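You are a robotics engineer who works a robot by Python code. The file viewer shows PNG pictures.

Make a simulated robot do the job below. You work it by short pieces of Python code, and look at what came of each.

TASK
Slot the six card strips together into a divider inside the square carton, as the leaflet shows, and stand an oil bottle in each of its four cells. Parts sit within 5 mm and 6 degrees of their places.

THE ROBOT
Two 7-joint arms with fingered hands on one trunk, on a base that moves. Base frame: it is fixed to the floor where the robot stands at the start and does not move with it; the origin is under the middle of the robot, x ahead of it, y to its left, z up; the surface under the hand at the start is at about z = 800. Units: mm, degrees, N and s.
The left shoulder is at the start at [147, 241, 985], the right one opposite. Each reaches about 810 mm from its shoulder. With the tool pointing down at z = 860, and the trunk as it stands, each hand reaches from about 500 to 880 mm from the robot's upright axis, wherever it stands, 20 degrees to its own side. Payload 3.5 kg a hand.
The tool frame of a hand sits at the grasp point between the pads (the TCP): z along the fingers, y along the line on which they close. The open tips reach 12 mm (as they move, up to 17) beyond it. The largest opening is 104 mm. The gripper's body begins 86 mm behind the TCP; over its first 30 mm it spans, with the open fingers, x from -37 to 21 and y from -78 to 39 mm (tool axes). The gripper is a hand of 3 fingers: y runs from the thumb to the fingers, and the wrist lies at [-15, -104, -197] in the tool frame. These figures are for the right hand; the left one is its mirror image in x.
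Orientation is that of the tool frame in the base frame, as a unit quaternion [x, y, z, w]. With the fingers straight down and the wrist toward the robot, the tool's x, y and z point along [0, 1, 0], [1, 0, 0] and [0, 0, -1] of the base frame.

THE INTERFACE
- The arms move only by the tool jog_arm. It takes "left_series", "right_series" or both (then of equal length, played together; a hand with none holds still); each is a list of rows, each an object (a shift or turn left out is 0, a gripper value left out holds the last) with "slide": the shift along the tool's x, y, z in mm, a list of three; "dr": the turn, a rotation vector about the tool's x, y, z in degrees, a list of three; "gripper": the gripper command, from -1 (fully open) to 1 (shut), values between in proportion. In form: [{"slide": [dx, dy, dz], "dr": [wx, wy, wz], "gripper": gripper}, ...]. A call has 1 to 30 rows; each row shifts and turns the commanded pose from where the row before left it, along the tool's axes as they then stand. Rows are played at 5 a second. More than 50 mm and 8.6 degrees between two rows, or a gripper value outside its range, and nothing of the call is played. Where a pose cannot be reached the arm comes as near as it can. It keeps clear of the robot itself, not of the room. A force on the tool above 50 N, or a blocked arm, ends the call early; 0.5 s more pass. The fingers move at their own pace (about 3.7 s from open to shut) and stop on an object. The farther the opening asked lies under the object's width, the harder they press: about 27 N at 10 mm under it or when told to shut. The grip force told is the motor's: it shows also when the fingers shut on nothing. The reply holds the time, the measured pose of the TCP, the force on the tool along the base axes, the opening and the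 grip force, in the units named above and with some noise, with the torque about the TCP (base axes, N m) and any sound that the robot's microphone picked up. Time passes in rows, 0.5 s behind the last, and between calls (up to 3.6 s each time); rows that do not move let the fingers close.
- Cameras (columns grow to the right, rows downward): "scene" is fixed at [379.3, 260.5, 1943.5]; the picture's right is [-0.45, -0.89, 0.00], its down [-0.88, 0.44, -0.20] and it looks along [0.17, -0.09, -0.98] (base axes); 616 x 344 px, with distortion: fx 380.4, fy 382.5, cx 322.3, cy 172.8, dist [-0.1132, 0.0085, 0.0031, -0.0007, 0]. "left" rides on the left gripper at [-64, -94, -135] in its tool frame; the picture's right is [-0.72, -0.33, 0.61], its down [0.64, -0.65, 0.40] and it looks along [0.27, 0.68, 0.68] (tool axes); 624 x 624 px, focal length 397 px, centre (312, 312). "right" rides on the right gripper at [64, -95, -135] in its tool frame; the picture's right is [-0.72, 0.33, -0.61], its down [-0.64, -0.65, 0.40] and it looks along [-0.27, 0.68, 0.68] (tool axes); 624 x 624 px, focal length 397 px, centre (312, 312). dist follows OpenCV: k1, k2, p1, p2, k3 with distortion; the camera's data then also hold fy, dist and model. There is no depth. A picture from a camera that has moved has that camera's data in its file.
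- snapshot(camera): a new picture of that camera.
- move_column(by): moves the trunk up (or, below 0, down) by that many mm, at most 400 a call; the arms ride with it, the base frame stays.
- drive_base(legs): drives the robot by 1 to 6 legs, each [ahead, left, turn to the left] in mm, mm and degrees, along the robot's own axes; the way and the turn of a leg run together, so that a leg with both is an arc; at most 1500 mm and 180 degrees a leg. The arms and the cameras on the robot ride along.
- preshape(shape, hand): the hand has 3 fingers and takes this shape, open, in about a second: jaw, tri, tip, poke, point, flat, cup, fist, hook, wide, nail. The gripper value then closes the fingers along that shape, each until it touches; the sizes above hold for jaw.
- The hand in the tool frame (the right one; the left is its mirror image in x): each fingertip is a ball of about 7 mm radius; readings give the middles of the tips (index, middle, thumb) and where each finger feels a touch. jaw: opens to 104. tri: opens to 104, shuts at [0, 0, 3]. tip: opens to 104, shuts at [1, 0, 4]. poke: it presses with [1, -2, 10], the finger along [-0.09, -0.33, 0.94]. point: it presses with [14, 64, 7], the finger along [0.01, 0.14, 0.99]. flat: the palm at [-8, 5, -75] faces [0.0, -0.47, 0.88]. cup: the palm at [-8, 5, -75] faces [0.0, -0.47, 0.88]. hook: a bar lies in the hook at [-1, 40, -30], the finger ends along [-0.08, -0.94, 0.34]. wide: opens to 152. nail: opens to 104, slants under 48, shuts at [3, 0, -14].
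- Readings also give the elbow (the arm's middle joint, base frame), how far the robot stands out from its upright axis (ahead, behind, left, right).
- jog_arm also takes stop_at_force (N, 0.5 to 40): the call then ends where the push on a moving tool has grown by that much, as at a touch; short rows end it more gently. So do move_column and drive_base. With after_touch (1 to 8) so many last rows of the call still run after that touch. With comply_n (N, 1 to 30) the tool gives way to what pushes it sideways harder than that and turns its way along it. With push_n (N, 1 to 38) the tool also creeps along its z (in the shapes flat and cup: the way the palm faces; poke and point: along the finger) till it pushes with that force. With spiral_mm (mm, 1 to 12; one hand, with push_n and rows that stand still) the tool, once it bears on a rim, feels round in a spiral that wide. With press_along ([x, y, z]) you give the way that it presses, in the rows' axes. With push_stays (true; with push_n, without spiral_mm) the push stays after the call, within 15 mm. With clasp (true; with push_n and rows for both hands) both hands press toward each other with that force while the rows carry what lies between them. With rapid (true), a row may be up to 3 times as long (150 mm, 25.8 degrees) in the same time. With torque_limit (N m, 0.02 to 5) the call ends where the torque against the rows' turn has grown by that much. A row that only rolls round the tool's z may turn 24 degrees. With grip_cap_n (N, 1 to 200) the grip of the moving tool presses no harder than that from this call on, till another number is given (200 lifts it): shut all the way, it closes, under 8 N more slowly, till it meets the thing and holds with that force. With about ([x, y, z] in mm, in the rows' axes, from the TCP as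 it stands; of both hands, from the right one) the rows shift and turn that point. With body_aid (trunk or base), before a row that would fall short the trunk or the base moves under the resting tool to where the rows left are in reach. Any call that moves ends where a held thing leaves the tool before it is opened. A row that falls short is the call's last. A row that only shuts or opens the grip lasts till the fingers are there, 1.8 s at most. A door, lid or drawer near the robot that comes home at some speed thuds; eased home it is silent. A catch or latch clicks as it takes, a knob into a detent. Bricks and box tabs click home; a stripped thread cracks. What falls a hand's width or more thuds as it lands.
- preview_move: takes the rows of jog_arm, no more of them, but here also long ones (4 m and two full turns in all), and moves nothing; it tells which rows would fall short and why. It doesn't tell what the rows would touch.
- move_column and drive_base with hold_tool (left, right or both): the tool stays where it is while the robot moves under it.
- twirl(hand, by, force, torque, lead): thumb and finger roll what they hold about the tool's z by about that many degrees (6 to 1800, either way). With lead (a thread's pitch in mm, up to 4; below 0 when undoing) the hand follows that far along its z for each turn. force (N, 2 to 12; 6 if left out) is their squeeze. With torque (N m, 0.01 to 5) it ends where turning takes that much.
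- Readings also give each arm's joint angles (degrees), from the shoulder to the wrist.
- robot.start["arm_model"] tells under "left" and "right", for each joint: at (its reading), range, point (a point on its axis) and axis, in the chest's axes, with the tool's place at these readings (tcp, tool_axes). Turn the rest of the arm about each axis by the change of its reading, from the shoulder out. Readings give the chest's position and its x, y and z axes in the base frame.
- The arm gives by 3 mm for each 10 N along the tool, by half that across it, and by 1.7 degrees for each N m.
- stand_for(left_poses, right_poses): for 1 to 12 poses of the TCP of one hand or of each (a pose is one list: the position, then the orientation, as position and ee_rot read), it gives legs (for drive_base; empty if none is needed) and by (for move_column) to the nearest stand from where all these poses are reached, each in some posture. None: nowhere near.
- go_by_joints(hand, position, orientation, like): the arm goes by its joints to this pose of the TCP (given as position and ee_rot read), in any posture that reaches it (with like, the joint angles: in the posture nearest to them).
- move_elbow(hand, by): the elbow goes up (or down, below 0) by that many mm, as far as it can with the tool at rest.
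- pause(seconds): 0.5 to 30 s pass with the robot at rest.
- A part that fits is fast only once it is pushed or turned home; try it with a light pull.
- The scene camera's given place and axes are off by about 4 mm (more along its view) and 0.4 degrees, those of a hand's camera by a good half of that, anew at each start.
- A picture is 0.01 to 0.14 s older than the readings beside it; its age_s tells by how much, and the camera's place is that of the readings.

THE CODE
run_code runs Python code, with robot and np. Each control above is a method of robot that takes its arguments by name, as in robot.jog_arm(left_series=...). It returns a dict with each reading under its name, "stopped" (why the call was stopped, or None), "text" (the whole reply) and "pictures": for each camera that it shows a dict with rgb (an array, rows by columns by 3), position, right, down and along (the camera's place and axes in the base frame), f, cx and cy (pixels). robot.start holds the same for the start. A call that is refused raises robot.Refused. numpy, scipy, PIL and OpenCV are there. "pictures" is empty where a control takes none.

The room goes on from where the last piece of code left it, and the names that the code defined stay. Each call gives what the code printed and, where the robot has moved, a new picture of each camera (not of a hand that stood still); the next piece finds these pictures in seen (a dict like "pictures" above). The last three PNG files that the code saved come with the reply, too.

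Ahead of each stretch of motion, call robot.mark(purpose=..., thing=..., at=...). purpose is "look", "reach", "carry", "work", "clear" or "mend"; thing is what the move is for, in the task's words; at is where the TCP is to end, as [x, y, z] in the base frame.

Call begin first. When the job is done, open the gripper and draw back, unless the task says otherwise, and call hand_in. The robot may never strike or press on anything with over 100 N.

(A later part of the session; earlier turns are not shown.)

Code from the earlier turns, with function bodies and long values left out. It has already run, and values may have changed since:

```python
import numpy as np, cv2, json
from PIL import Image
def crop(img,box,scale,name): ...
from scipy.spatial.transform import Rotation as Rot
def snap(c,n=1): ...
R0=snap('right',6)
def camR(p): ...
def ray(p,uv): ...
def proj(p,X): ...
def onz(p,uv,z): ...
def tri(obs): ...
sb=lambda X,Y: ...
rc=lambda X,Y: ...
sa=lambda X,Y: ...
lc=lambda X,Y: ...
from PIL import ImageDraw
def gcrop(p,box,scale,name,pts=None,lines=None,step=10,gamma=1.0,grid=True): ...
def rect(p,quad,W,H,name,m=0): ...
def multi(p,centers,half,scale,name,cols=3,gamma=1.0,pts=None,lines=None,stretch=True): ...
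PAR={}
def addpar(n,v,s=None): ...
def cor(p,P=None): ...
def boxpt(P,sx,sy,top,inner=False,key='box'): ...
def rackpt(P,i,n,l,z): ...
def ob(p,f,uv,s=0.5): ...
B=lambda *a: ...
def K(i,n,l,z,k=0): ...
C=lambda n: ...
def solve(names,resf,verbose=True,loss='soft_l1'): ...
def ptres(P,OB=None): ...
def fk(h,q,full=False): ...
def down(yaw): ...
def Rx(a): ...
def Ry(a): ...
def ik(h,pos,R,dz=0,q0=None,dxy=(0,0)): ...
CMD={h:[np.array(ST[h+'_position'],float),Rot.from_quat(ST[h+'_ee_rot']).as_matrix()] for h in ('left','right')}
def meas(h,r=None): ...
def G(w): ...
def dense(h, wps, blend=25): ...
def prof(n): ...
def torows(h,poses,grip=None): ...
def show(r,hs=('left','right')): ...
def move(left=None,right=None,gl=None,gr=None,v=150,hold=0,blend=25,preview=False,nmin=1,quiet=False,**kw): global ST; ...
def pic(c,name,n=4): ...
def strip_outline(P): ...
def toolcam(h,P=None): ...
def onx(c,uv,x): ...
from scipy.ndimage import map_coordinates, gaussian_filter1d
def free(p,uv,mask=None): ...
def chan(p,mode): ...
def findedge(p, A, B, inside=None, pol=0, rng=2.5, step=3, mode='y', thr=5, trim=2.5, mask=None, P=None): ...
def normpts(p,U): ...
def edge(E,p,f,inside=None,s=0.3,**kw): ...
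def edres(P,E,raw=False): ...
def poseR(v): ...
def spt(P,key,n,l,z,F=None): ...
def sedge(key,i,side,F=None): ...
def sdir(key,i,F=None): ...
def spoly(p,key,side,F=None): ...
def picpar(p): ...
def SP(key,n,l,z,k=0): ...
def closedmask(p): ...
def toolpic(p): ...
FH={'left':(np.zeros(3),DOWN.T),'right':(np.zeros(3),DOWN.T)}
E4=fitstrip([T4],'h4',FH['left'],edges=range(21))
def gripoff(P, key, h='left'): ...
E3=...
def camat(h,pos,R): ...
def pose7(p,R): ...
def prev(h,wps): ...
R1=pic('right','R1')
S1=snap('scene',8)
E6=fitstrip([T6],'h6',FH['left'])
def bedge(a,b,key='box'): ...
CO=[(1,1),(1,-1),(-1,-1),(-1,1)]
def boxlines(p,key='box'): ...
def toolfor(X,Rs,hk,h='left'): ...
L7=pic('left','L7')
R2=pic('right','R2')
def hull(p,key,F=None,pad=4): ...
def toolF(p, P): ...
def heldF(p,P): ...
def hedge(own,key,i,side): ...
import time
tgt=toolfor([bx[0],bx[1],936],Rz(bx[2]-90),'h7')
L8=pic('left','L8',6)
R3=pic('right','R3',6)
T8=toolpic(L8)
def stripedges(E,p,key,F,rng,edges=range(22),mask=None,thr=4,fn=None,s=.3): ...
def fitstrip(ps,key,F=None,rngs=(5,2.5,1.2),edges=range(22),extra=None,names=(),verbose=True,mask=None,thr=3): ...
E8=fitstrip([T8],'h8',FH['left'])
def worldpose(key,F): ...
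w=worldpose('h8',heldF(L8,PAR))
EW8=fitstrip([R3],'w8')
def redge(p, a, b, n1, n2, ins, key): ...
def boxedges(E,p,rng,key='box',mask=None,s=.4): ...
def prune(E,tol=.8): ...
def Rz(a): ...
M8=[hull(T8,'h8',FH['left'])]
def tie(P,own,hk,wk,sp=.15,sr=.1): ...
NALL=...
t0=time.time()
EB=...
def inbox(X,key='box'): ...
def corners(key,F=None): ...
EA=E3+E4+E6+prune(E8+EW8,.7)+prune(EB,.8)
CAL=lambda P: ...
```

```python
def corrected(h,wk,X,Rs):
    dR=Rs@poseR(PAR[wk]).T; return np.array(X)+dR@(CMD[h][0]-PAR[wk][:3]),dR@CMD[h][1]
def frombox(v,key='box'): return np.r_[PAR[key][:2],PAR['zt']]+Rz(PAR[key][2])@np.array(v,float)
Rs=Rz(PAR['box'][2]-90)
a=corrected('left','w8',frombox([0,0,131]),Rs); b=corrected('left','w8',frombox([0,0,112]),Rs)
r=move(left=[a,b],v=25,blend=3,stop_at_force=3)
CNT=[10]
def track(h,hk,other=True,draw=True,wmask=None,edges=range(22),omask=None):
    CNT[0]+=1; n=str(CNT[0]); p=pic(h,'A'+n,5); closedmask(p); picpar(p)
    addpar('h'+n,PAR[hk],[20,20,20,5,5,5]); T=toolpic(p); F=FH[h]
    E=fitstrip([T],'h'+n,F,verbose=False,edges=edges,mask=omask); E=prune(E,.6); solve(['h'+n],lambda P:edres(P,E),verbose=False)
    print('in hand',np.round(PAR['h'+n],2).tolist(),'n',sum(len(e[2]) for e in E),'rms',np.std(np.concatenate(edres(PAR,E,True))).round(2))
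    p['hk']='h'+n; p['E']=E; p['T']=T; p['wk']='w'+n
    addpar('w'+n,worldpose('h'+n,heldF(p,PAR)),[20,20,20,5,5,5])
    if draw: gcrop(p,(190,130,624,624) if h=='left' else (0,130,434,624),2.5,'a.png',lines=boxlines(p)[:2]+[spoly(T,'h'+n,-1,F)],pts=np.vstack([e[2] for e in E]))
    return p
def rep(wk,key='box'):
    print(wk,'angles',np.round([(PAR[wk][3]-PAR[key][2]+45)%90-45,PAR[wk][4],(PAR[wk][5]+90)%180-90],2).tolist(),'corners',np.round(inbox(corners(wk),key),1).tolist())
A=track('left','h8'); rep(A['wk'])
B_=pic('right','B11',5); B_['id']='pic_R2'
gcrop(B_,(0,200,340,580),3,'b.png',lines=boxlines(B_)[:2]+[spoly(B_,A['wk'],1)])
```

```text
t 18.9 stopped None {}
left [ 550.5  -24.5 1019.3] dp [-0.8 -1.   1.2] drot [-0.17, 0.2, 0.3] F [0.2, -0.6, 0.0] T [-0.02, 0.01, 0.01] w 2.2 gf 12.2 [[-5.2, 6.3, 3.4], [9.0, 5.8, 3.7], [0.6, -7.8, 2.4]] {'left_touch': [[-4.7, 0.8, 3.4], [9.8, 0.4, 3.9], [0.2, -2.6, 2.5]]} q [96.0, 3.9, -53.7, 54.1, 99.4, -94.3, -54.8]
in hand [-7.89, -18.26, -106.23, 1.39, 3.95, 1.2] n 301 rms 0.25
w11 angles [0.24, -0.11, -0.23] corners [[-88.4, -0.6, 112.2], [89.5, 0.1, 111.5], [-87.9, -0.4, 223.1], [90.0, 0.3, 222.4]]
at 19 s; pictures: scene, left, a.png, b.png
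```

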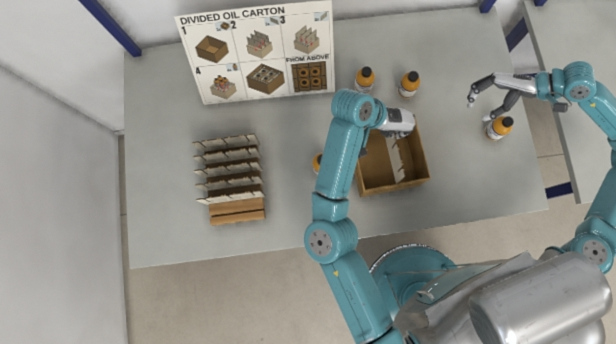

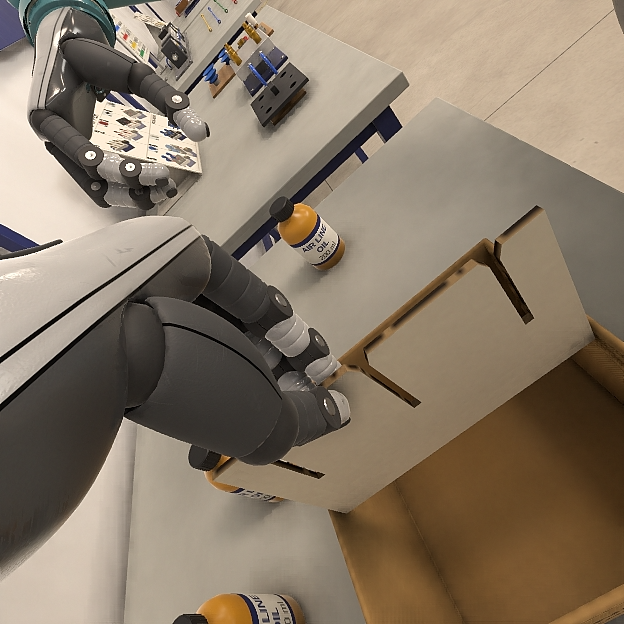

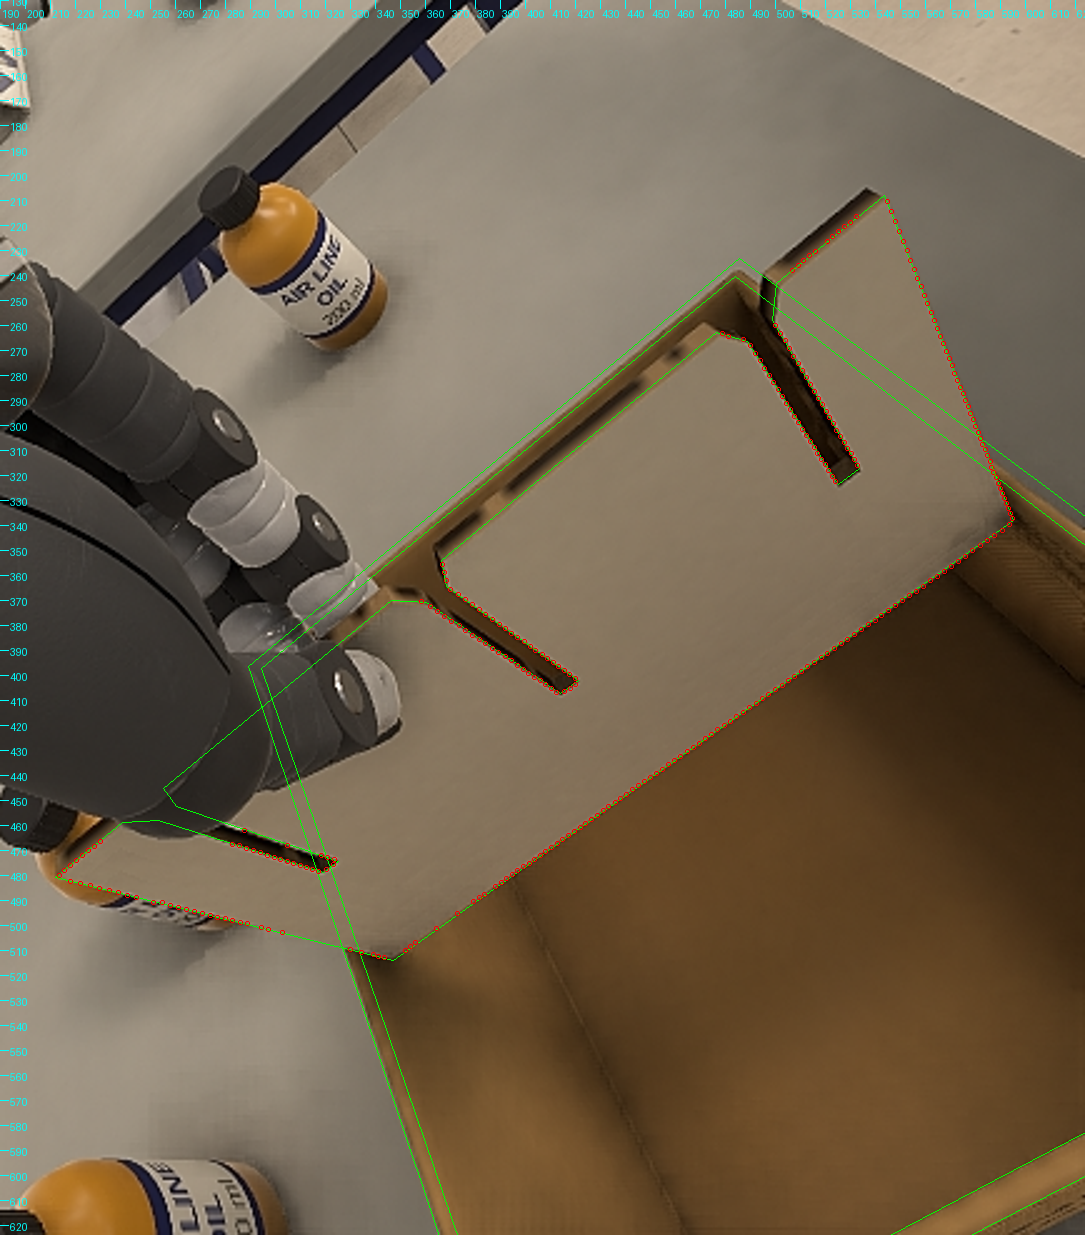

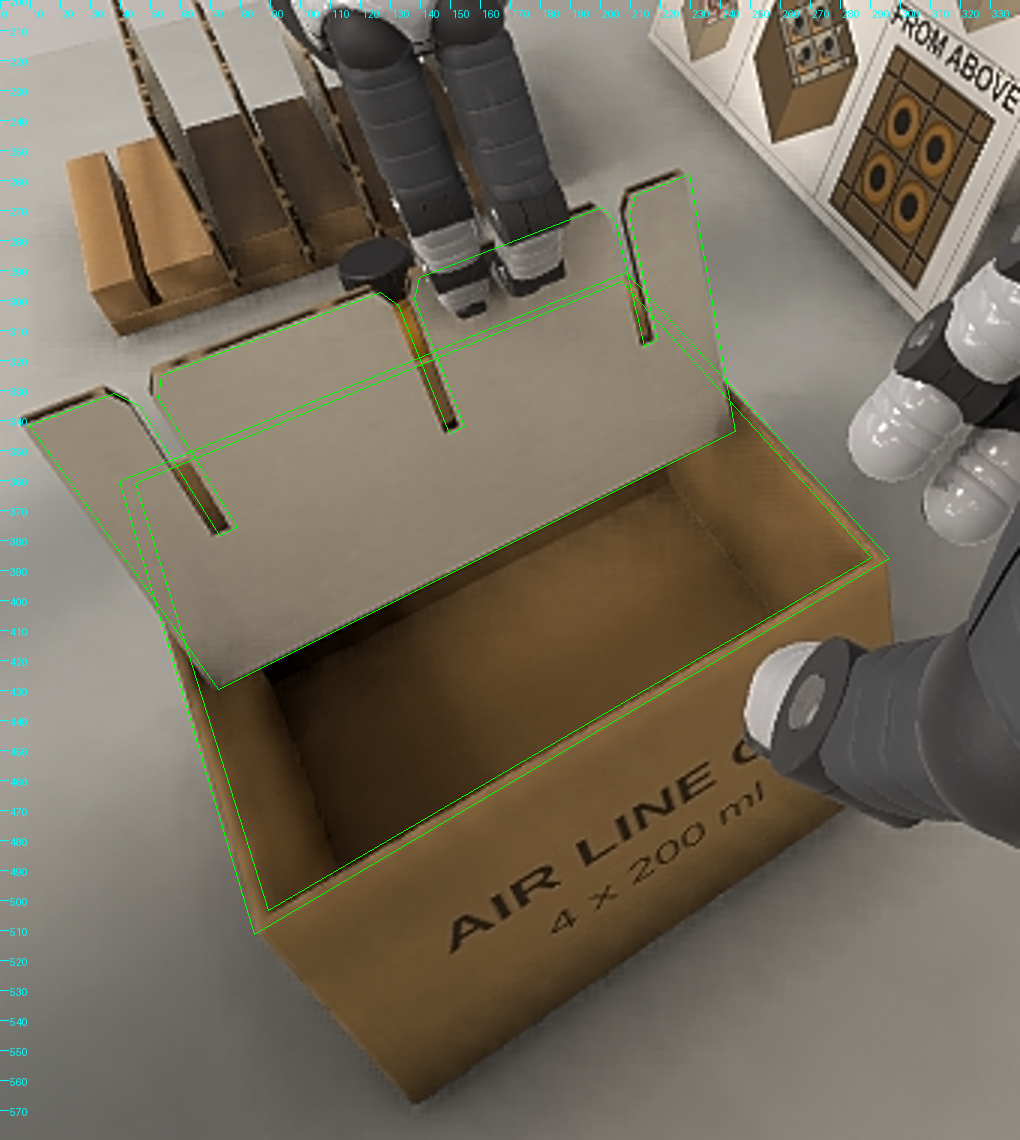

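```python
OCC=[]; BOXKEY=['box']
def visible(c,X,pad=2.5):
    X=np.atleast_2d(X); o=np.array(c['position']); ok=np.ones(len(X),bool); W,H,t=PAR['boxdim']
    Xb=inbox(X,BOXKEY[0]); ob_=inbox(o,BOXKEY[0])
    ins=(np.abs(Xb[:,:2]).max(1)<W/2-t+1.5)&(Xb[:,2]<H-2.5)
    Y=Xb+(ob_-Xb)*((H-Xb[:,2])/(ob_[2]-Xb[:,2]))[:,None]
    for k in (0,1):
        if abs(ob_[k])>W/2-t: ok&=~(ins&(Y[:,k]*np.sign(ob_[k])>W/2-t-pad))
    for key in OCC:
        R=poseR(PAR[key]); Xs=(X-PAR[key][:3])@R; os_=(o-PAR[key][:3])@R
        for n in (-2.5,0,2.5):
            tt=(n-Xs[:,0])/(os_[0]-Xs[:,0]+1e-9); Y=Xs+(os_-Xs)*tt[:,None]
            onit=(np.abs(Xs[:,0])<2.3)&(np.abs(Xs[:,1])<PAR['sd'][0]/2+.3)&(Xs[:,2]>-.3)&(Xs[:,2]<PAR['sd'][1]+.3)
            ok&=~((tt>0)&(tt<1)&~onit&(np.abs(Y[:,1])<PAR['sd'][0]/2+pad)&(Y[:,2]>-pad)&(Y[:,2]<PAR['sd'][1]+pad))
    return ok
def findedge(p,A,B,inside=None,pol=0,rng=2.5,step=3,mode='y',thr=5,trim=2.5,mask=None,P=None):
    c=cor(p,P); A=np.array(A);B=np.array(B)
    if (np.array([A,B])-c['position']).dot(c['along']).min()<20: return np.zeros((0,2))
    a,b=proj(c,[A,B]); ln=np.linalg.norm(b-a)
    if ln<2*trim+0.5: return np.zeros((0,2))
    ts=np.linspace(trim/ln,1-trim/ln,max(1,min(150,int(ln/step)))) if ln>2*step else np.array([.5])
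    X=A+ts[:,None]*(B-A)
    if 'id' in p or p['cam']=='scene': X=X[visible(c,X)]
    if not len(X): return np.zeros((0,2))
    U=proj(c,X); d=(b-a)/ln; n=np.array([-d[1],d[0]])
    if inside is not None and (proj(c,(A+B)/2+inside)[0]-proj(c,(A+B)/2)[0])@n<0: n=-n
    img=chan(p,mode); s=np.arange(-rng-1.5,rng+1.51,.25); out=[]
    for u in U:
        if not free(p,u,mask): continue
        g=0
        for k in (-1,0,1):
            q=u+k*d+s[:,None]*n; g=g+map_coordinates(img,[q[:,1]-.5,q[:,0]-.5],order=1,mode='nearest')/3
        g=gaussian_filter1d(g,2,order=1)*4; g=np.abs(g) if pol==0 else g*pol
        g2=g[6:-6]; i=int(np.argmax(g2))+6
        if g[i]<thr or g[i]<g[i-1] or g[i]<g[i+1]: continue
        out.append(u+(s[i]+.25*.5*(g[i-1]-g[i+1])/(g[i-1]-2*g[i]+g[i+1]-1e-9))*n)
    return np.array(out).reshape(-1,2)
def picpar(p): addpar(p['id'],np.zeros(6),[1,1,1,.15,.15,.15])
def handmask(p,h):
    # outline of hand h in picture p
    o,R=meas(h); m=-1 if h=='left' else 1; c=cor(p); out=[]
    for pts in ([(x,y,z) for x,y,z in [(-21,-18,13),(17,-18,13),(-21,18,13),(17,18,13),(-28,-50,-30),(24,-50,-30),(-28,42,-30),(24,42,-30),(-38,-85,-100),(26,-85,-100),(-38,42,-100),(26,42,-100),(-60,-150,-230),(40,-150,-230),(-60,-30,-230),(40,-30,-230)]],
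                [(64+a,-95+b,-135+d) for a in (-25,25) for b in (-25,25) for d in (-25,25)]+[(0,-100,-200)]):
        X=o+(np.array(pts)*[m,1,1])@R.T; X=X[(X-c['position'])@c['along']>20]
        if len(X)>2: out.append(cv2.convexHull(np.float32(proj(c,X)))[:,0])
    return out
def locate(A,Bs=(),fitB=False,fitbox=False,rngs=(5,2),draw=True,amask=None):
    wk,hk=A['wk'],A['hk']; OCC.append(wk)
    names=[A['id'],wk,hk]+([b['id'] for b in Bs] if fitB else [])+(['box'] if fitbox else []); b0=PAR['box'].copy()
    try:
        for k,rng in enumerate(list(rngs)+[None]):
            if rng is not None:
                E=[]; boxedges(E,A,rng,mask=amask)
                for b in Bs:
                    m=handmask(b,A['cam']); boxedges(E,b,min(rng,3),mask=m); stripedges(E,b,wk,None,rng*.7,mask=m,thr=3)
            else: E=prune(E,.8)
            solve(names,lambda P:np.r_[edres(P,E+A['E']),tie(P,A,hk,wk),(P['box']-b0)/[2,2,1]],verbose=False)
    finally: OCC.remove(wk)
    A['EB']=E
    print('pic',np.round(PAR[A['id']],2).tolist(),'box',np.round(PAR['box'],2).tolist(),'rms',np.std(np.concatenate(edres(PAR,E,True))).round(2),'tool-cmd',toolF(A,PAR)[0]-CMD[A['cam']][0],np.round(np.degrees(Rot.from_matrix(toolF(A,PAR)[1]@CMD[A['cam']][1].T).as_rotvec()),2).tolist()); rep(wk)
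    if draw:
        for p,nm in zip([A]+list(Bs),['a.png','b.png']): over(p,nm,[wk],E)
def over(p,nm,keys,E=(),sc=None):
    U=np.vstack(boxlines(p)[:1]+[spoly(p,k,1) for k in keys]); lo=np.clip(U.min(0)-15,0,624).astype(int); hi=np.clip(U.max(0)+15,0,624).astype(int)
    c=cor(p); pts=[e[2] for e in E if e[0] is p]
    gcrop(p,(lo[0],lo[1],hi[0],hi[1]),sc or 1000/max(hi-lo),nm,lines=boxlines(p)[:2]+[spoly(p,k,np.sign((c['position']-PAR[k][:3])@poseR(PAR[k])[:,0])) for k in keys],pts=np.vstack(pts) if pts else None,gamma=.8)
RWM=[[(240,405),(320,405),(320,490),(240,460)],[(105,270),(165,270),(165,335),(105,335)]]
def rpic(n=5):
    CNT[0]+=1; b=pic('right','B%d'%CNT[0],n); b['id']='pic_R2'; b['masks']=RWM
    for k in ('position','right','down','along'): b[k]=R3[k]
    return b
B_=rpic(); locate(A,[B_],draw=False)
r=move(left=[corrected('left',A['wk'],frombox([0,0,10]),Rs)],v=60)
A=track('left',A['hk'],draw=False); B_=rpic(); locate(A,[B_])
```

```text
pic [0.3, -1.13, -1.15, 0.05, -0.05, 0.0] box [532.45, -17.68, -16.08] rms 0.25 tool-cmd [ 0.2 -0.7  2.2] [-0.19, 0.17, 0.26]
w11 angles [0.23, -0.14, -0.14] corners [[-89.6, -0.8, 113.1], [88.3, -0.0, 112.6], [-89.4, -0.5, 224.0], [88.5, 0.2, 223.5]]
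t 21.6 stopped None {}
left [552.1 -24.2 915.7] dp [ 0.4 -0.7  0.4] drot [-0.16, 0.34, -0.05] F [-0.4, 0.2, 0.7] T [-0.01, -0.01, -0.04] w 2.2 gf 12.9 [[-5.2, 6.3, 3.4], [9.0, 5.8, 3.7], [0.6, -7.8, 2.4]] {'left_touch': [[-5.4, 1.3, 3.3], [10.1, 0.9, 2.8], [0.0, -3.0, 3.0]]} q [85.2, 6.1, -57.5, 57.4, 95.9, -87.0, -60.8]
in hand [-8.08, -17.86, -105.77, 1.26, 4.07, 1.44] n 348 rms 0.21
pic [-0.55, -1.43, -1.21, 0.1, -0.07, 0.13] box [532.45, -17.68, -16.08] rms 0.23 tool-cmd [-0.3 -0.3  1.4] [-0.32, 0.26, -0.1]
w13 angles [-0.44, -0.0, 0.1] corners [[-89.2, 0.9, 9.3], [88.7, -0.4, 9.6], [-89.4, 0.9, 120.2], [88.5, -0.4, 120.5]]
at 22 s; pictures: scene, left, a.png, b.png
```

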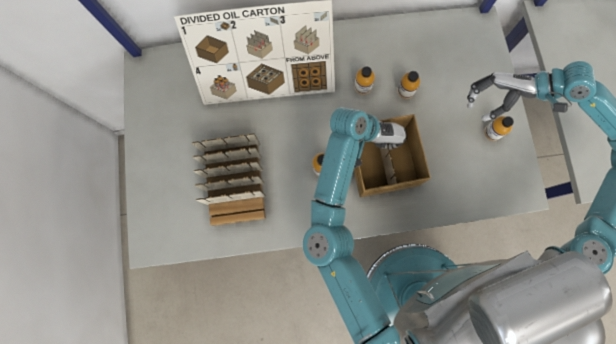

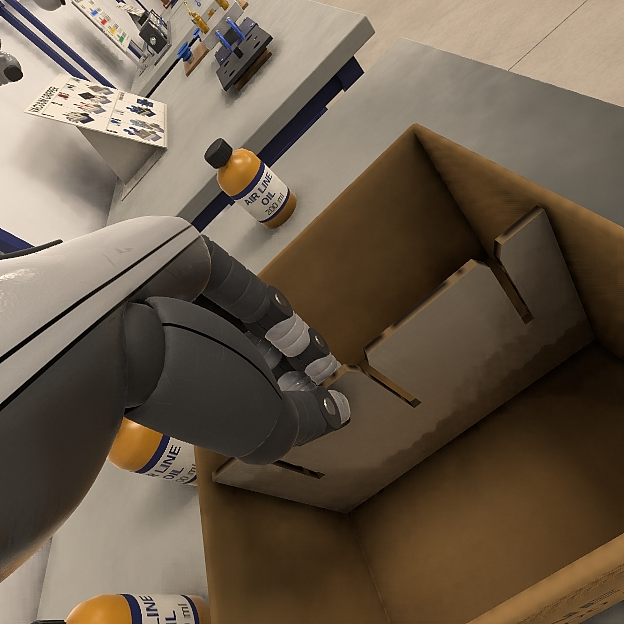

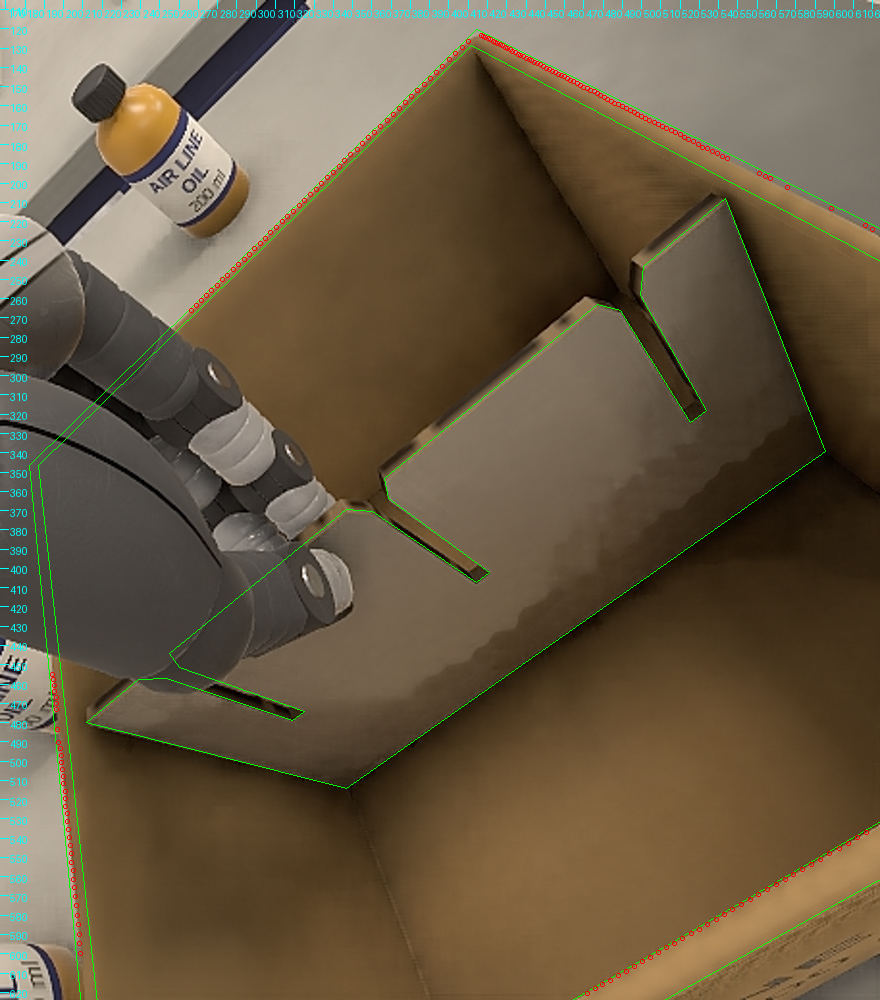

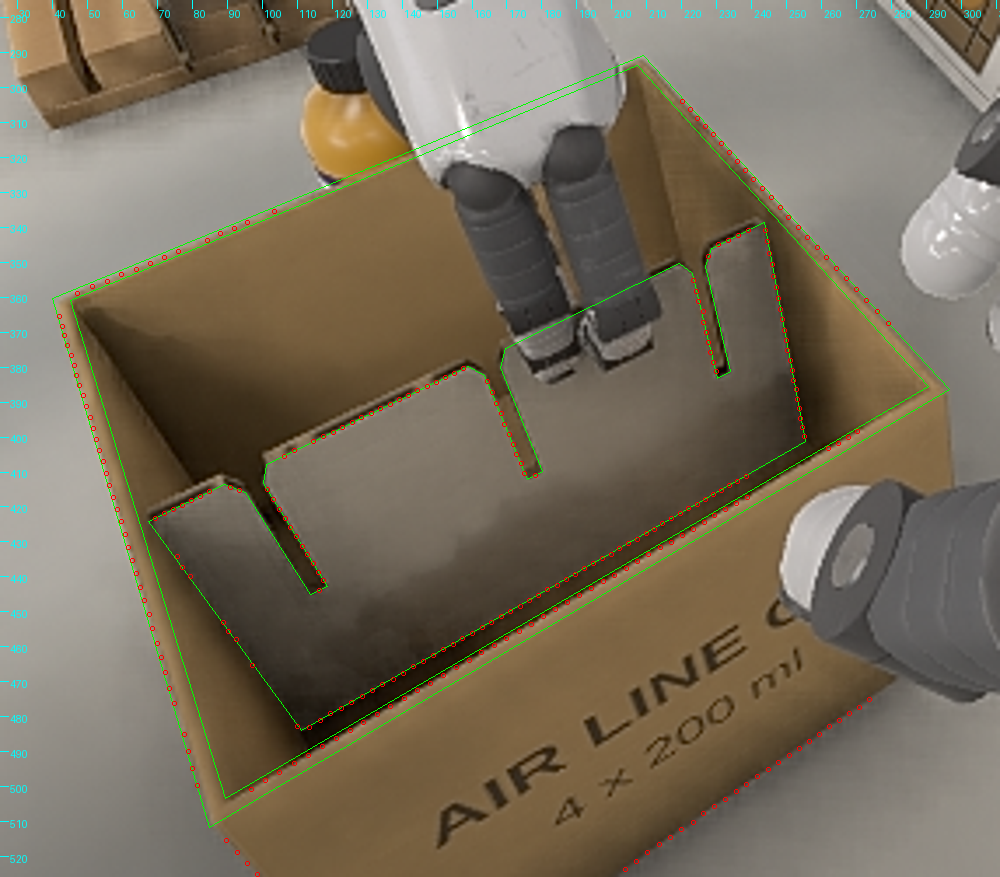

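```python
r=move(left=[corrected('left',A['wk'],frombox([0,0,3.7]),Rs)],v=8,hold=3,stop_at_force=2.5)
A=track('left',A['hk'],draw=False); B_=rpic(); locate(A,[B_],draw=False)
```

```text
t 23.6 stopped None {}
left [551.5 -23.6 911.1] dp [-0.6  0.1  1.6] drot [-0.2, 0.15, 0.1] F [0.9, -0.4, 0.5] T [-0.01, 0.04, 0.0] w 2.2 gf 11.9 [[-5.2, 6.3, 3.4], [10.2, 6.1, 3.4], [0.6, -7.8, 2.4]] {'left_mean force': [-0.11, -0.36, 0.59], 'left_touch': [[-5.0, 0.7, 3.2], [10.8, 1.1, 2.8], [0.1, -2.9, 3.2]]} q [84.6, 6.3, -57.6, 57.9, 95.5, -86.4, -60.6]
in hand [-7.83, -17.74, -105.82, 1.37, 3.95, 1.54] n 313 rms 0.24
pic [-0.3, 0.06, -0.52, 0.03, -0.05, 0.03] box [532.45, -17.68, -16.08] rms 0.27 tool-cmd [-0.9  0.1  2. ] [-0.25, 0.21, -0.04]
w15 angles [0.12, 0.02, 0.12] corners [[-89.3, -0.1, 4.0], [88.6, 0.3, 4.4], [-89.6, -0.1, 114.9], [88.3, 0.3, 115.3]]
at 24 s; pictures: scene, left
```

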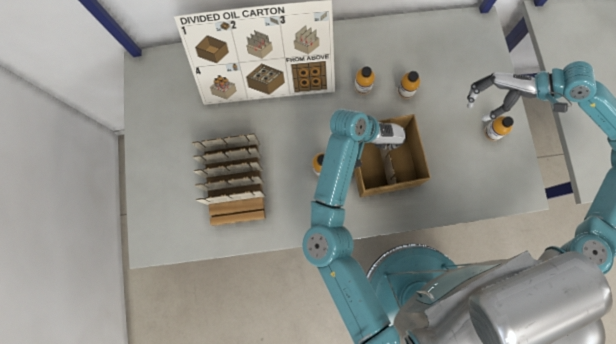

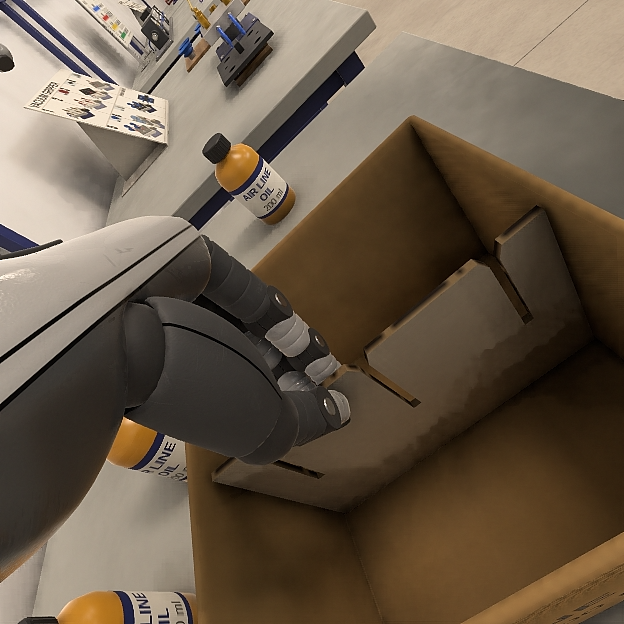

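```python
robot.mark(purpose='clear',thing='first card strip',at=(CMD['left'][0]+[0,0,50]).tolist())
r=move(left=[(CMD['left'][0],None)],gl=9,hold=1)
addpar('s0',PAR[A['wk']],[20,20,20,5,5,5])
A=track('left',A['hk'],draw=False); B_=rpic(); locate(A,[B_],draw=False)
gcrop(A,(250,290,400,440),6,'a.png',gamma=.7)
```

```text
t 25.0 stopped None {}
left [551.5 -23.6 910.7] dp [-0.6  0.1  1.2] drot [-0.2, 0.15, 0.1] F [-0.7, 0.0, 0.2] T [0.0, -0.02, -0.01] w 9.0 gf 0.1 [[-6.1, 10.6, 4.7], [10.8, 10.9, 3.9], [-0.2, -11.9, 2.7]] {'left_mean force': [0.12, 0.02, 0.41]} q [84.5, 6.3, -57.6, 57.9, 95.5, -86.4, -60.6]
in hand [-7.84, -17.77, -105.6, 1.4, 4.55, 1.51] n 292 rms 0.25
pic [-0.26, 0.15, -0.59, 0.04, -0.06, 0.03] box [532.45, -17.68, -16.08] rms 0.23 tool-cmd [-0.9  0.1  1.7] [-0.27, 0.22, -0.04]
w17 angles [0.15, 0.55, 0.07] corners [[-89.5, -0.1, 4.2], [88.4, 0.3, 4.4], [-89.6, -1.2, 115.1], [88.3, -0.7, 115.3]]
at 25 s; pictures: scene, left, a.png
```

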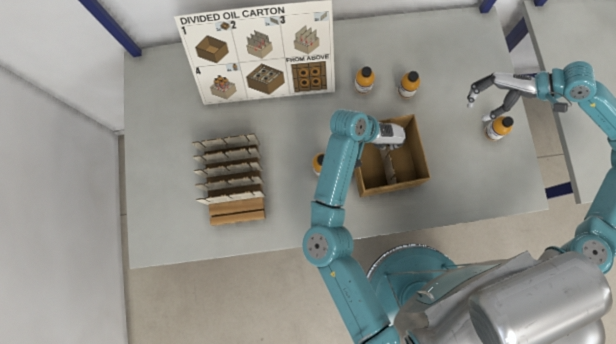

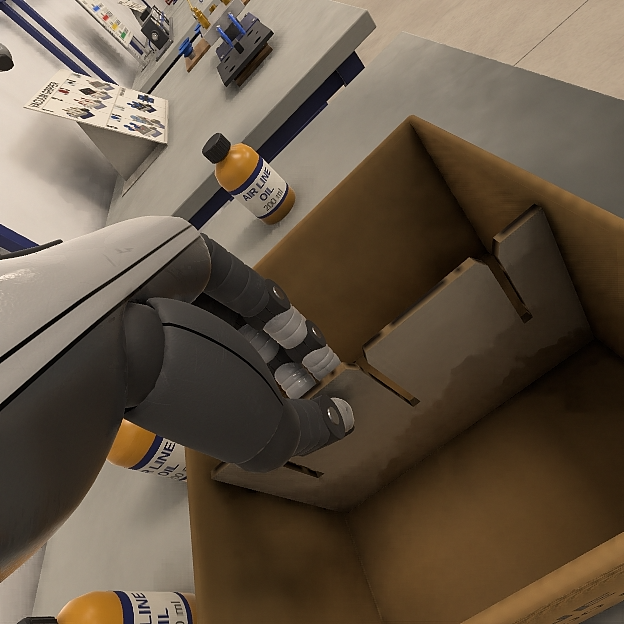

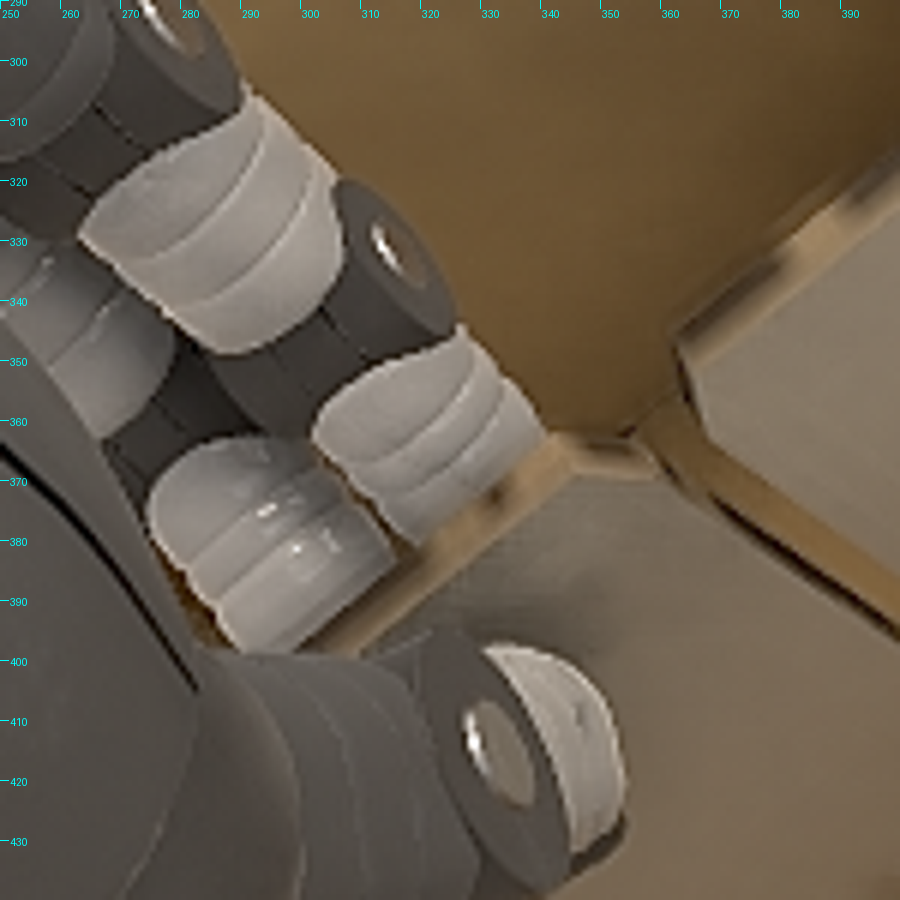

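```python
A=track('left',A['hk'],draw=False); B_=rpic(); locate(A,[B_],draw=False); print(A['age_s'])
```

```text
in hand [-7.82, -17.82, -105.53, 1.38, 4.49, 1.46] n 288 rms 0.21
pic [-0.18, 0.16, -0.58, 0.05, -0.08, 0.04] box [532.45, -17.68, -16.08] rms 0.22 tool-cmd [-0.9  0.1  1.7] [-0.29, 0.21, -0.04]
w19 angles [0.14, 0.5, 0.07] corners [[-89.5, -0.2, 4.1], [88.4, 0.3, 4.4], [-89.6, -1.1, 115.0], [88.3, -0.7, 115.3]]
0.102
at 25 s; pictures: none, as the robot has not moved
```

```python
ST=robot.pause(seconds=0.8); show(ST,['left'])
A=track('left',A['hk'],draw=False); B_=rpic(); locate(A,[B_],draw=False)
```

```text
t 26.0 stopped None {}
left [551.5 -23.6 910.8] dp [-0.6  0.1  1.3] drot [-0.2, 0.15, 0.1] F [-0.3, -0.4, 0.0] T [0.0, 0.01, 0.0] w 9.6 gf 0.1 [[-6.1, 10.6, 4.7], [10.8, 10.9, 3.9], [1.1, -11.8, 3.1]] {'left_mean force': [-0.02, -0.07, -0.04]} q [84.5, 6.3, -57.6, 57.9, 95.5, -86.4, -60.6]
in hand [-7.86, -17.84, -105.57, 1.38, 4.32, 1.47] n 294 rms 0.22
pic [-0.14, 0.18, -0.54, 0.04, -0.09, 0.05] box [532.45, -17.68, -16.08] rms 0.22 tool-cmd [-0.9  0.1  1.7] [-0.29, 0.19, -0.05]
w21 angles [0.15, 0.35, 0.09] corners [[-89.4, -0.1, 4.1], [88.5, 0.3, 4.4], [-89.6, -0.8, 115.0], [88.3, -0.3, 115.3]]
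at 26 s; pictures: scene
```

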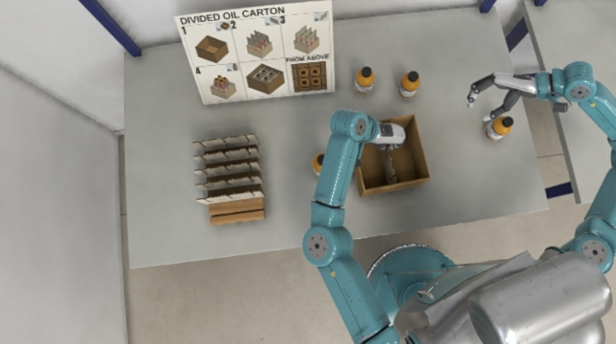

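```python
PAR['s0']=PAR[A['wk']].copy(); OCC.append('s0')
for i in range(1,6): addpar('r%d'%i,np.r_[PAR['r0'][:3]+Rz(PAR['r0'][3])@[40.1*i,0,0],PAR['r0'][3],0,0],[20,20,20,3,1.0,.1])
r=move(left=[(CMD['left'][0]+[0,0,22],None)],gl=18,v=40,quiet=True)
g=spt(PAR,'r1',0,21,PAR['sd'][1]-3.5); Rg=down(PAR['r1'][3])
robot.mark(purpose='reach',thing='second card strip',at=g.tolist())
r=move(left=[(CMD['left'][0]+[3,20,55],None),(g+[-3,-25,62],Rg),(g+[0,0,35],Rg)],v=220,blend=40)
def restpose(key,ps,rngs=(3,1.5),mask=None):
    E=fitstrip(ps,key,rngs=rngs,verbose=False,mask=mask); E=prune(E,.7); solve([key],lambda P:edres(P,E),verbose=False); rep(key); return E
B_=rpic(); E=restpose('s0',[B_]); over(B_,'a.png',['s0'],E)
def rackfit(key):
    CNT[0]+=1; p=pic('left','K%d'%CNT[0]); picpar(p)
    for k,v in camat('left',*CMD['left']).items():
        if k in('position','right','down','along'): p['rep_'+k]=p[k]; p[k]=v
    E=fitstrip([p],key,rngs=(7,4,2,1.2),edges=range(21),verbose=False); E=prune(E,.6); solve([key],lambda P:edres(P,E))
    print('reported cam - commanded',p['rep_position']-p['position'])
    gcrop(p,(220,170,624,540),2.6,'b.png',lines=[spoly(p,key,-1)],pts=np.vstack([e[2] for e in E]),gamma=.8); return p
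Kp=rackfit('r1')
```

```text
t 31.2 stopped None {}
left [631.3 451.6 953.5] dp [-1.9  0.8 -1.1] drot [-0.07, 0.09, 0.08] F [0.0, 0.5, 0.5] T [-0.02, 0.0, 0.0] w 19.2 gf 0.0 [[-6.4, 16.0, 4.3], [11.8, 15.8, 3.7], [0.4, -17.7, 2.4]] {} q [80.4, 56.4, -45.0, 66.5, 78.4, -73.8, -17.2]
s0 angles [0.1, 0.11, 0.07] corners [[-89.5, -0.2, 3.6], [88.4, 0.1, 3.8], [-89.6, -0.4, 114.4], [88.2, -0.1, 114.7]]
r1 [628.33, 431.94, 812.87, -19.27, -0.23, 0.15] +- [0.1, 0.08, 0.16, 0.04, 0.08, 0.05]
rms 0.2180979237521857 203
reported cam - commanded [ 0.2 -0.3 -0. ]
at 31 s; pictures: scene, left, a.png, b.png
```

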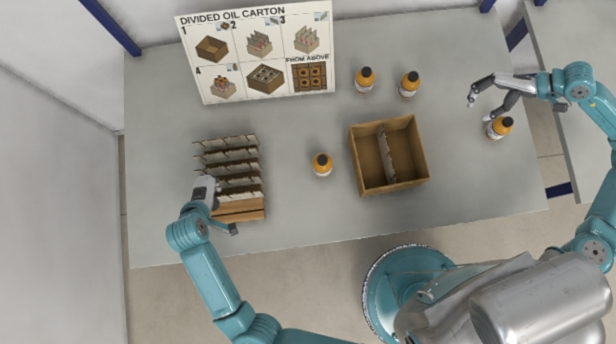

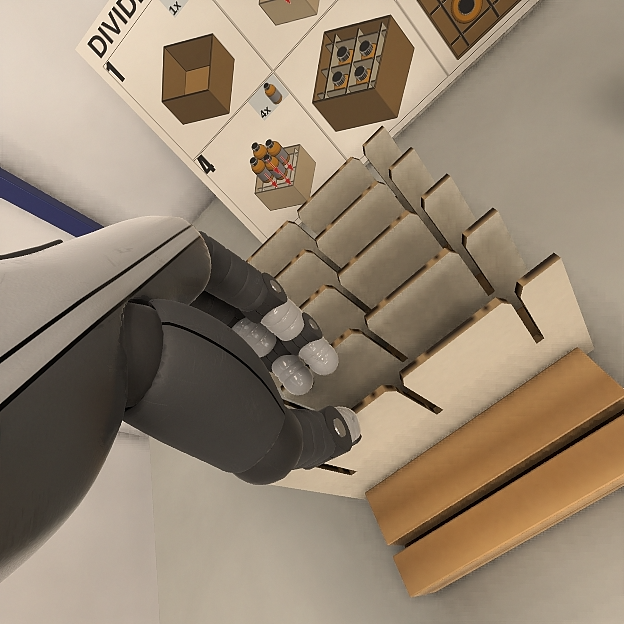

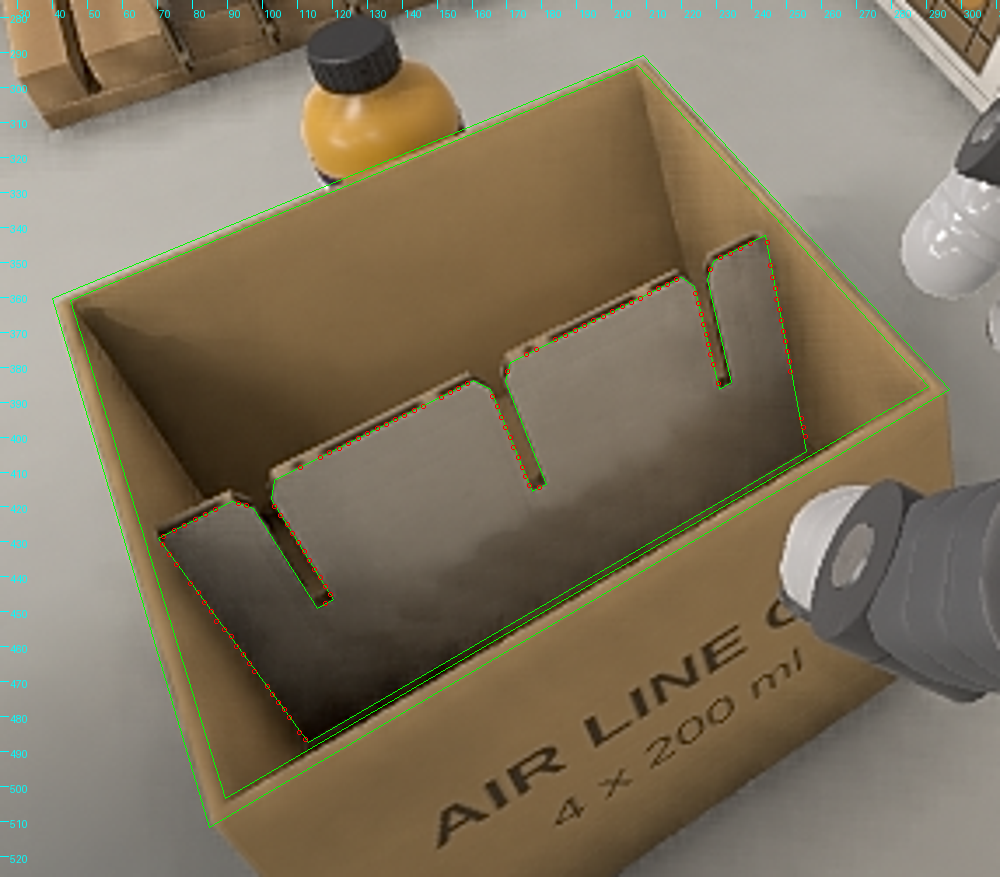

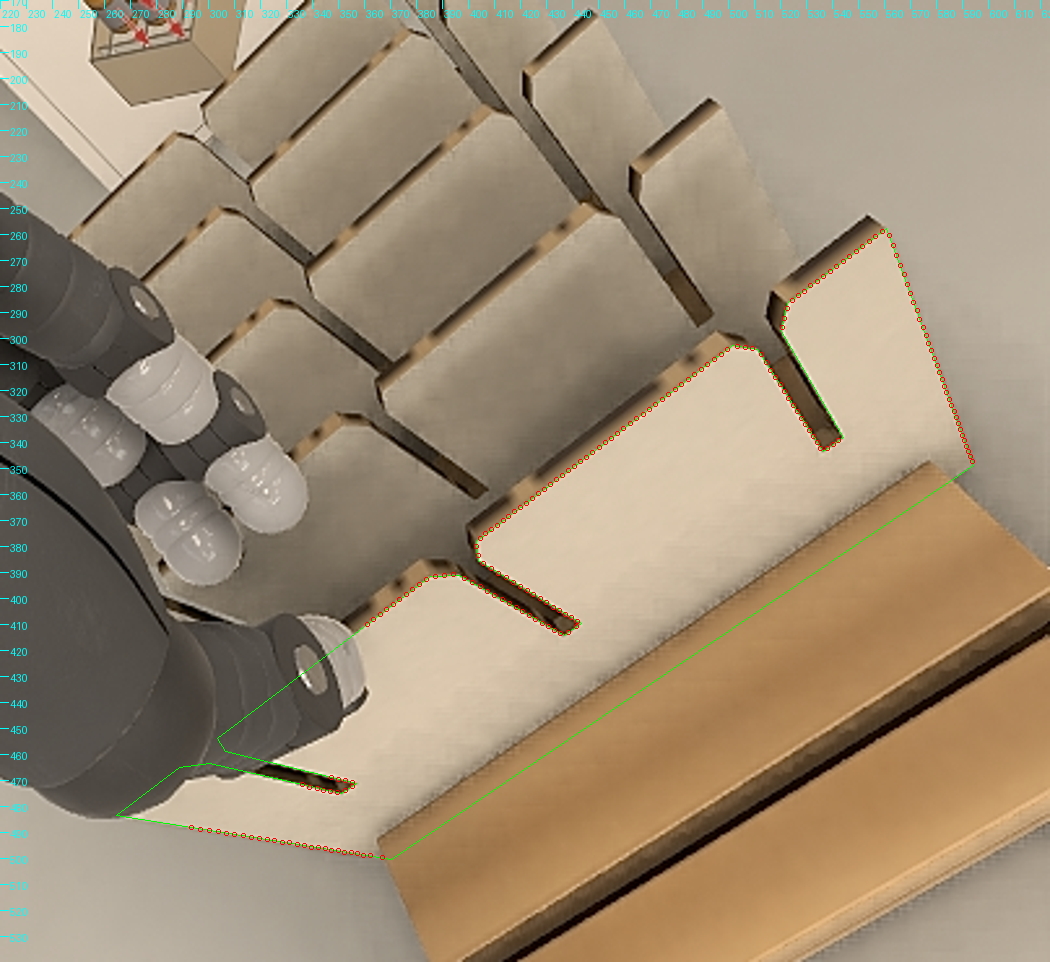

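```python
def planeview(p,O,U,V,ur,vr,sc,name,gamma=.6,marks=()):
    us=np.arange(ur[0],ur[1],1/sc)+.5/sc; vs=np.arange(vr[0],vr[1],1/sc)+.5/sc
    X=np.array(O)+us[None,:,None]*np.array(U)+vs[:,None,None]*np.array(V)
    uv=proj(cor(p),X.reshape(-1,3)).reshape(len(vs),len(us),2).astype(np.float32)-.5
    im=cv2.remap(np.float32(p['rgb']),uv[...,0],uv[...,1],cv2.INTER_CUBIC)
    im=Image.fromarray((255*(np.clip(im,0,255)/255)**gamma).astype(np.uint8)); d=ImageDraw.Draw(im)
    for u in range(-(-ur[0]//10)*10,ur[1],10):
        d.text(((u-ur[0])*sc+2,0),str(u),fill=(0,255,255))
        for v in range(-(-vr[0]//10)*10,vr[1],10):
            x,y=(u-ur[0])*sc,(v-vr[0])*sc; d.line([x-3,y,x+3,y],fill=(0,255,255)); d.line([x,y-3,x,y+3],fill=(0,255,255)); d.text((0,y),str(v),fill=(0,255,255))
    for u,v,rad in marks:
        x,y=(u-ur[0])*sc,(v-vr[0])*sc; d.ellipse([x-rad*sc,y-rad*sc,x+rad*sc,y+rad*sc],outline=(255,0,0))
    im.save(name)
o,R=toolF(R3,PAR); print('left camera in right tool frame',R.T@(cor(L8)['position']-o))
planeview(L8,o+R[:,0]*6,R[:,1],R[:,2],(-80,60),(-90,20),8,'a.png',marks=[(22.3,4.2,7),(-23,3.4,7)])
o,R=toolF(A,PAR); print('right camera in left tool frame',R.T@(cor(R3)['position']-o))
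```

```text
left camera in right tool frame [272.3 118.1 135.8]
right camera in left tool frame [ -51.7  321.3 -286.7]
at 31 s; pictures: a.png
```

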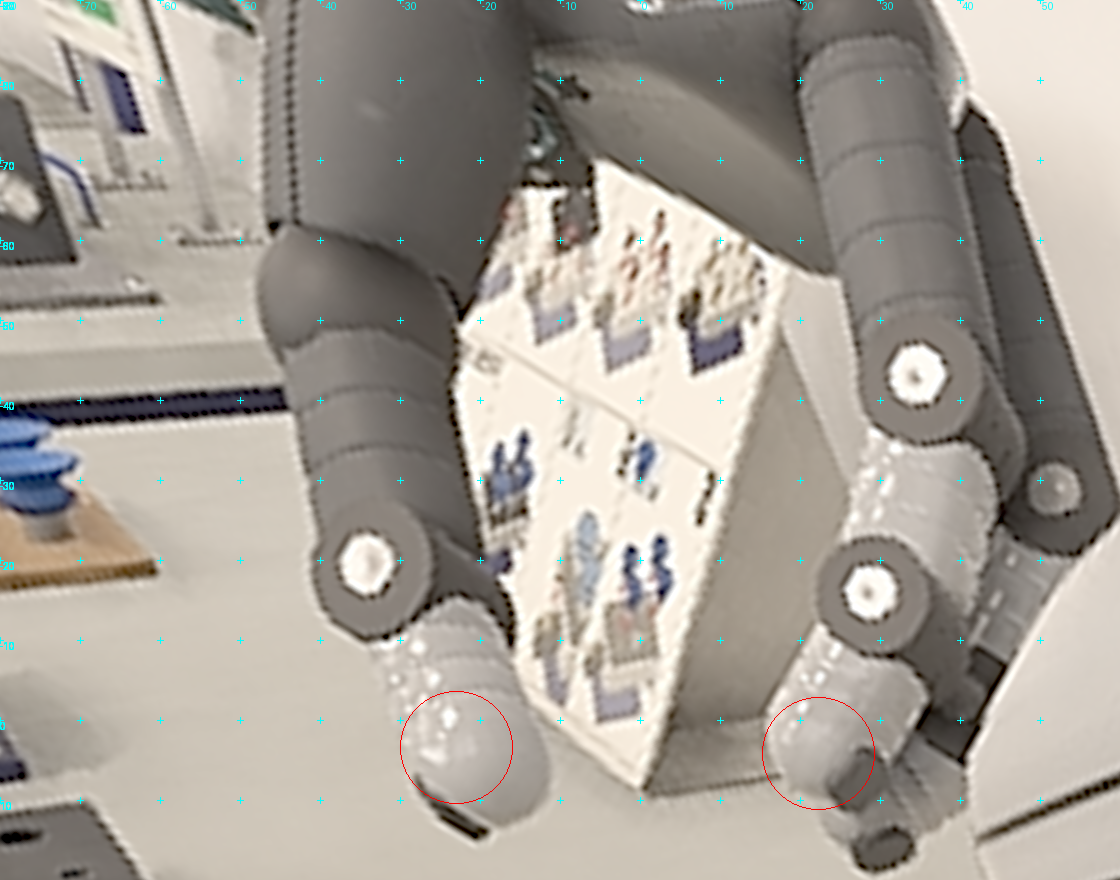

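```python
def take(key,l=20,depth=3.2):
    g=spt(PAR,key,1.2,l,PAR['sd'][1]-depth)
    r=move(left=[(g,down(PAR[key][3]))],v=70,quiet=True)
    r=move(left=[(g,None)],gl=0,hold=1,grip_cap_n=12)
    assert r['stopped'] is None and r['left_grip_width']>1 and r['left_grasp_force']>6
take('r1')
PIT=PAR['sd'][2]
tgt=toolfor(frombox([0,-PIT+.8,136]),Rs,'h6')
robot.mark(purpose='carry',thing='second card strip',at=(tgt[0]-[0,0,132]).tolist())
p0=CMD['left'][0]
r=move(left=[(p0+[0,0,45],None),(p0+[-10,3,140],None),(tgt[0]+[5,40,12],tgt[1]),tgt],v=190,blend=20)
A=track('left','h6',draw=False); B_=rpic(); locate(A,[B_])
```

```text
t 34.0 stopped None {}
left [633.1 449.9 919.6] dp [-2.5 -0.4 -1. ] drot [0.03, 0.16, 0.05] F [-0.8, 0.2, 0.2] T [0.0, -0.04, 0.02] w 0.0 gf 11.9 [[-5.9, 5.2, 3.6], [10.8, 5.9, 4.3], [0.7, -8.6, 3.1]] {'left_mean force': [0.2, -0.06, 0.04], 'left_touch': [[-6.8, -0.1, 3.5], [10.6, 0.2, 4.7], [-0.2, -3.5, 3.0]]} q [77.3, 56.9, -47.5, 66.4, 79.8, -68.5, -18.0]
Traceback (most recent call last):
  File "code32", line 6, in <module>
    take('r1')
    ~~~~^^^^^^
  File "code32", line 5, in take
    assert r['stopped'] is None and r['left_grip_width']>1 and r['left_grasp_force']>6
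           ^^^^^^^^^^^^^^^^^^^^^^^^^^^^^^^^^^^^^^^^^^^^^^^^^^^^^^^^^^^^^^^^^^^^^^^^^^^
AssertionError
at 34 s; pictures: scene, left
```

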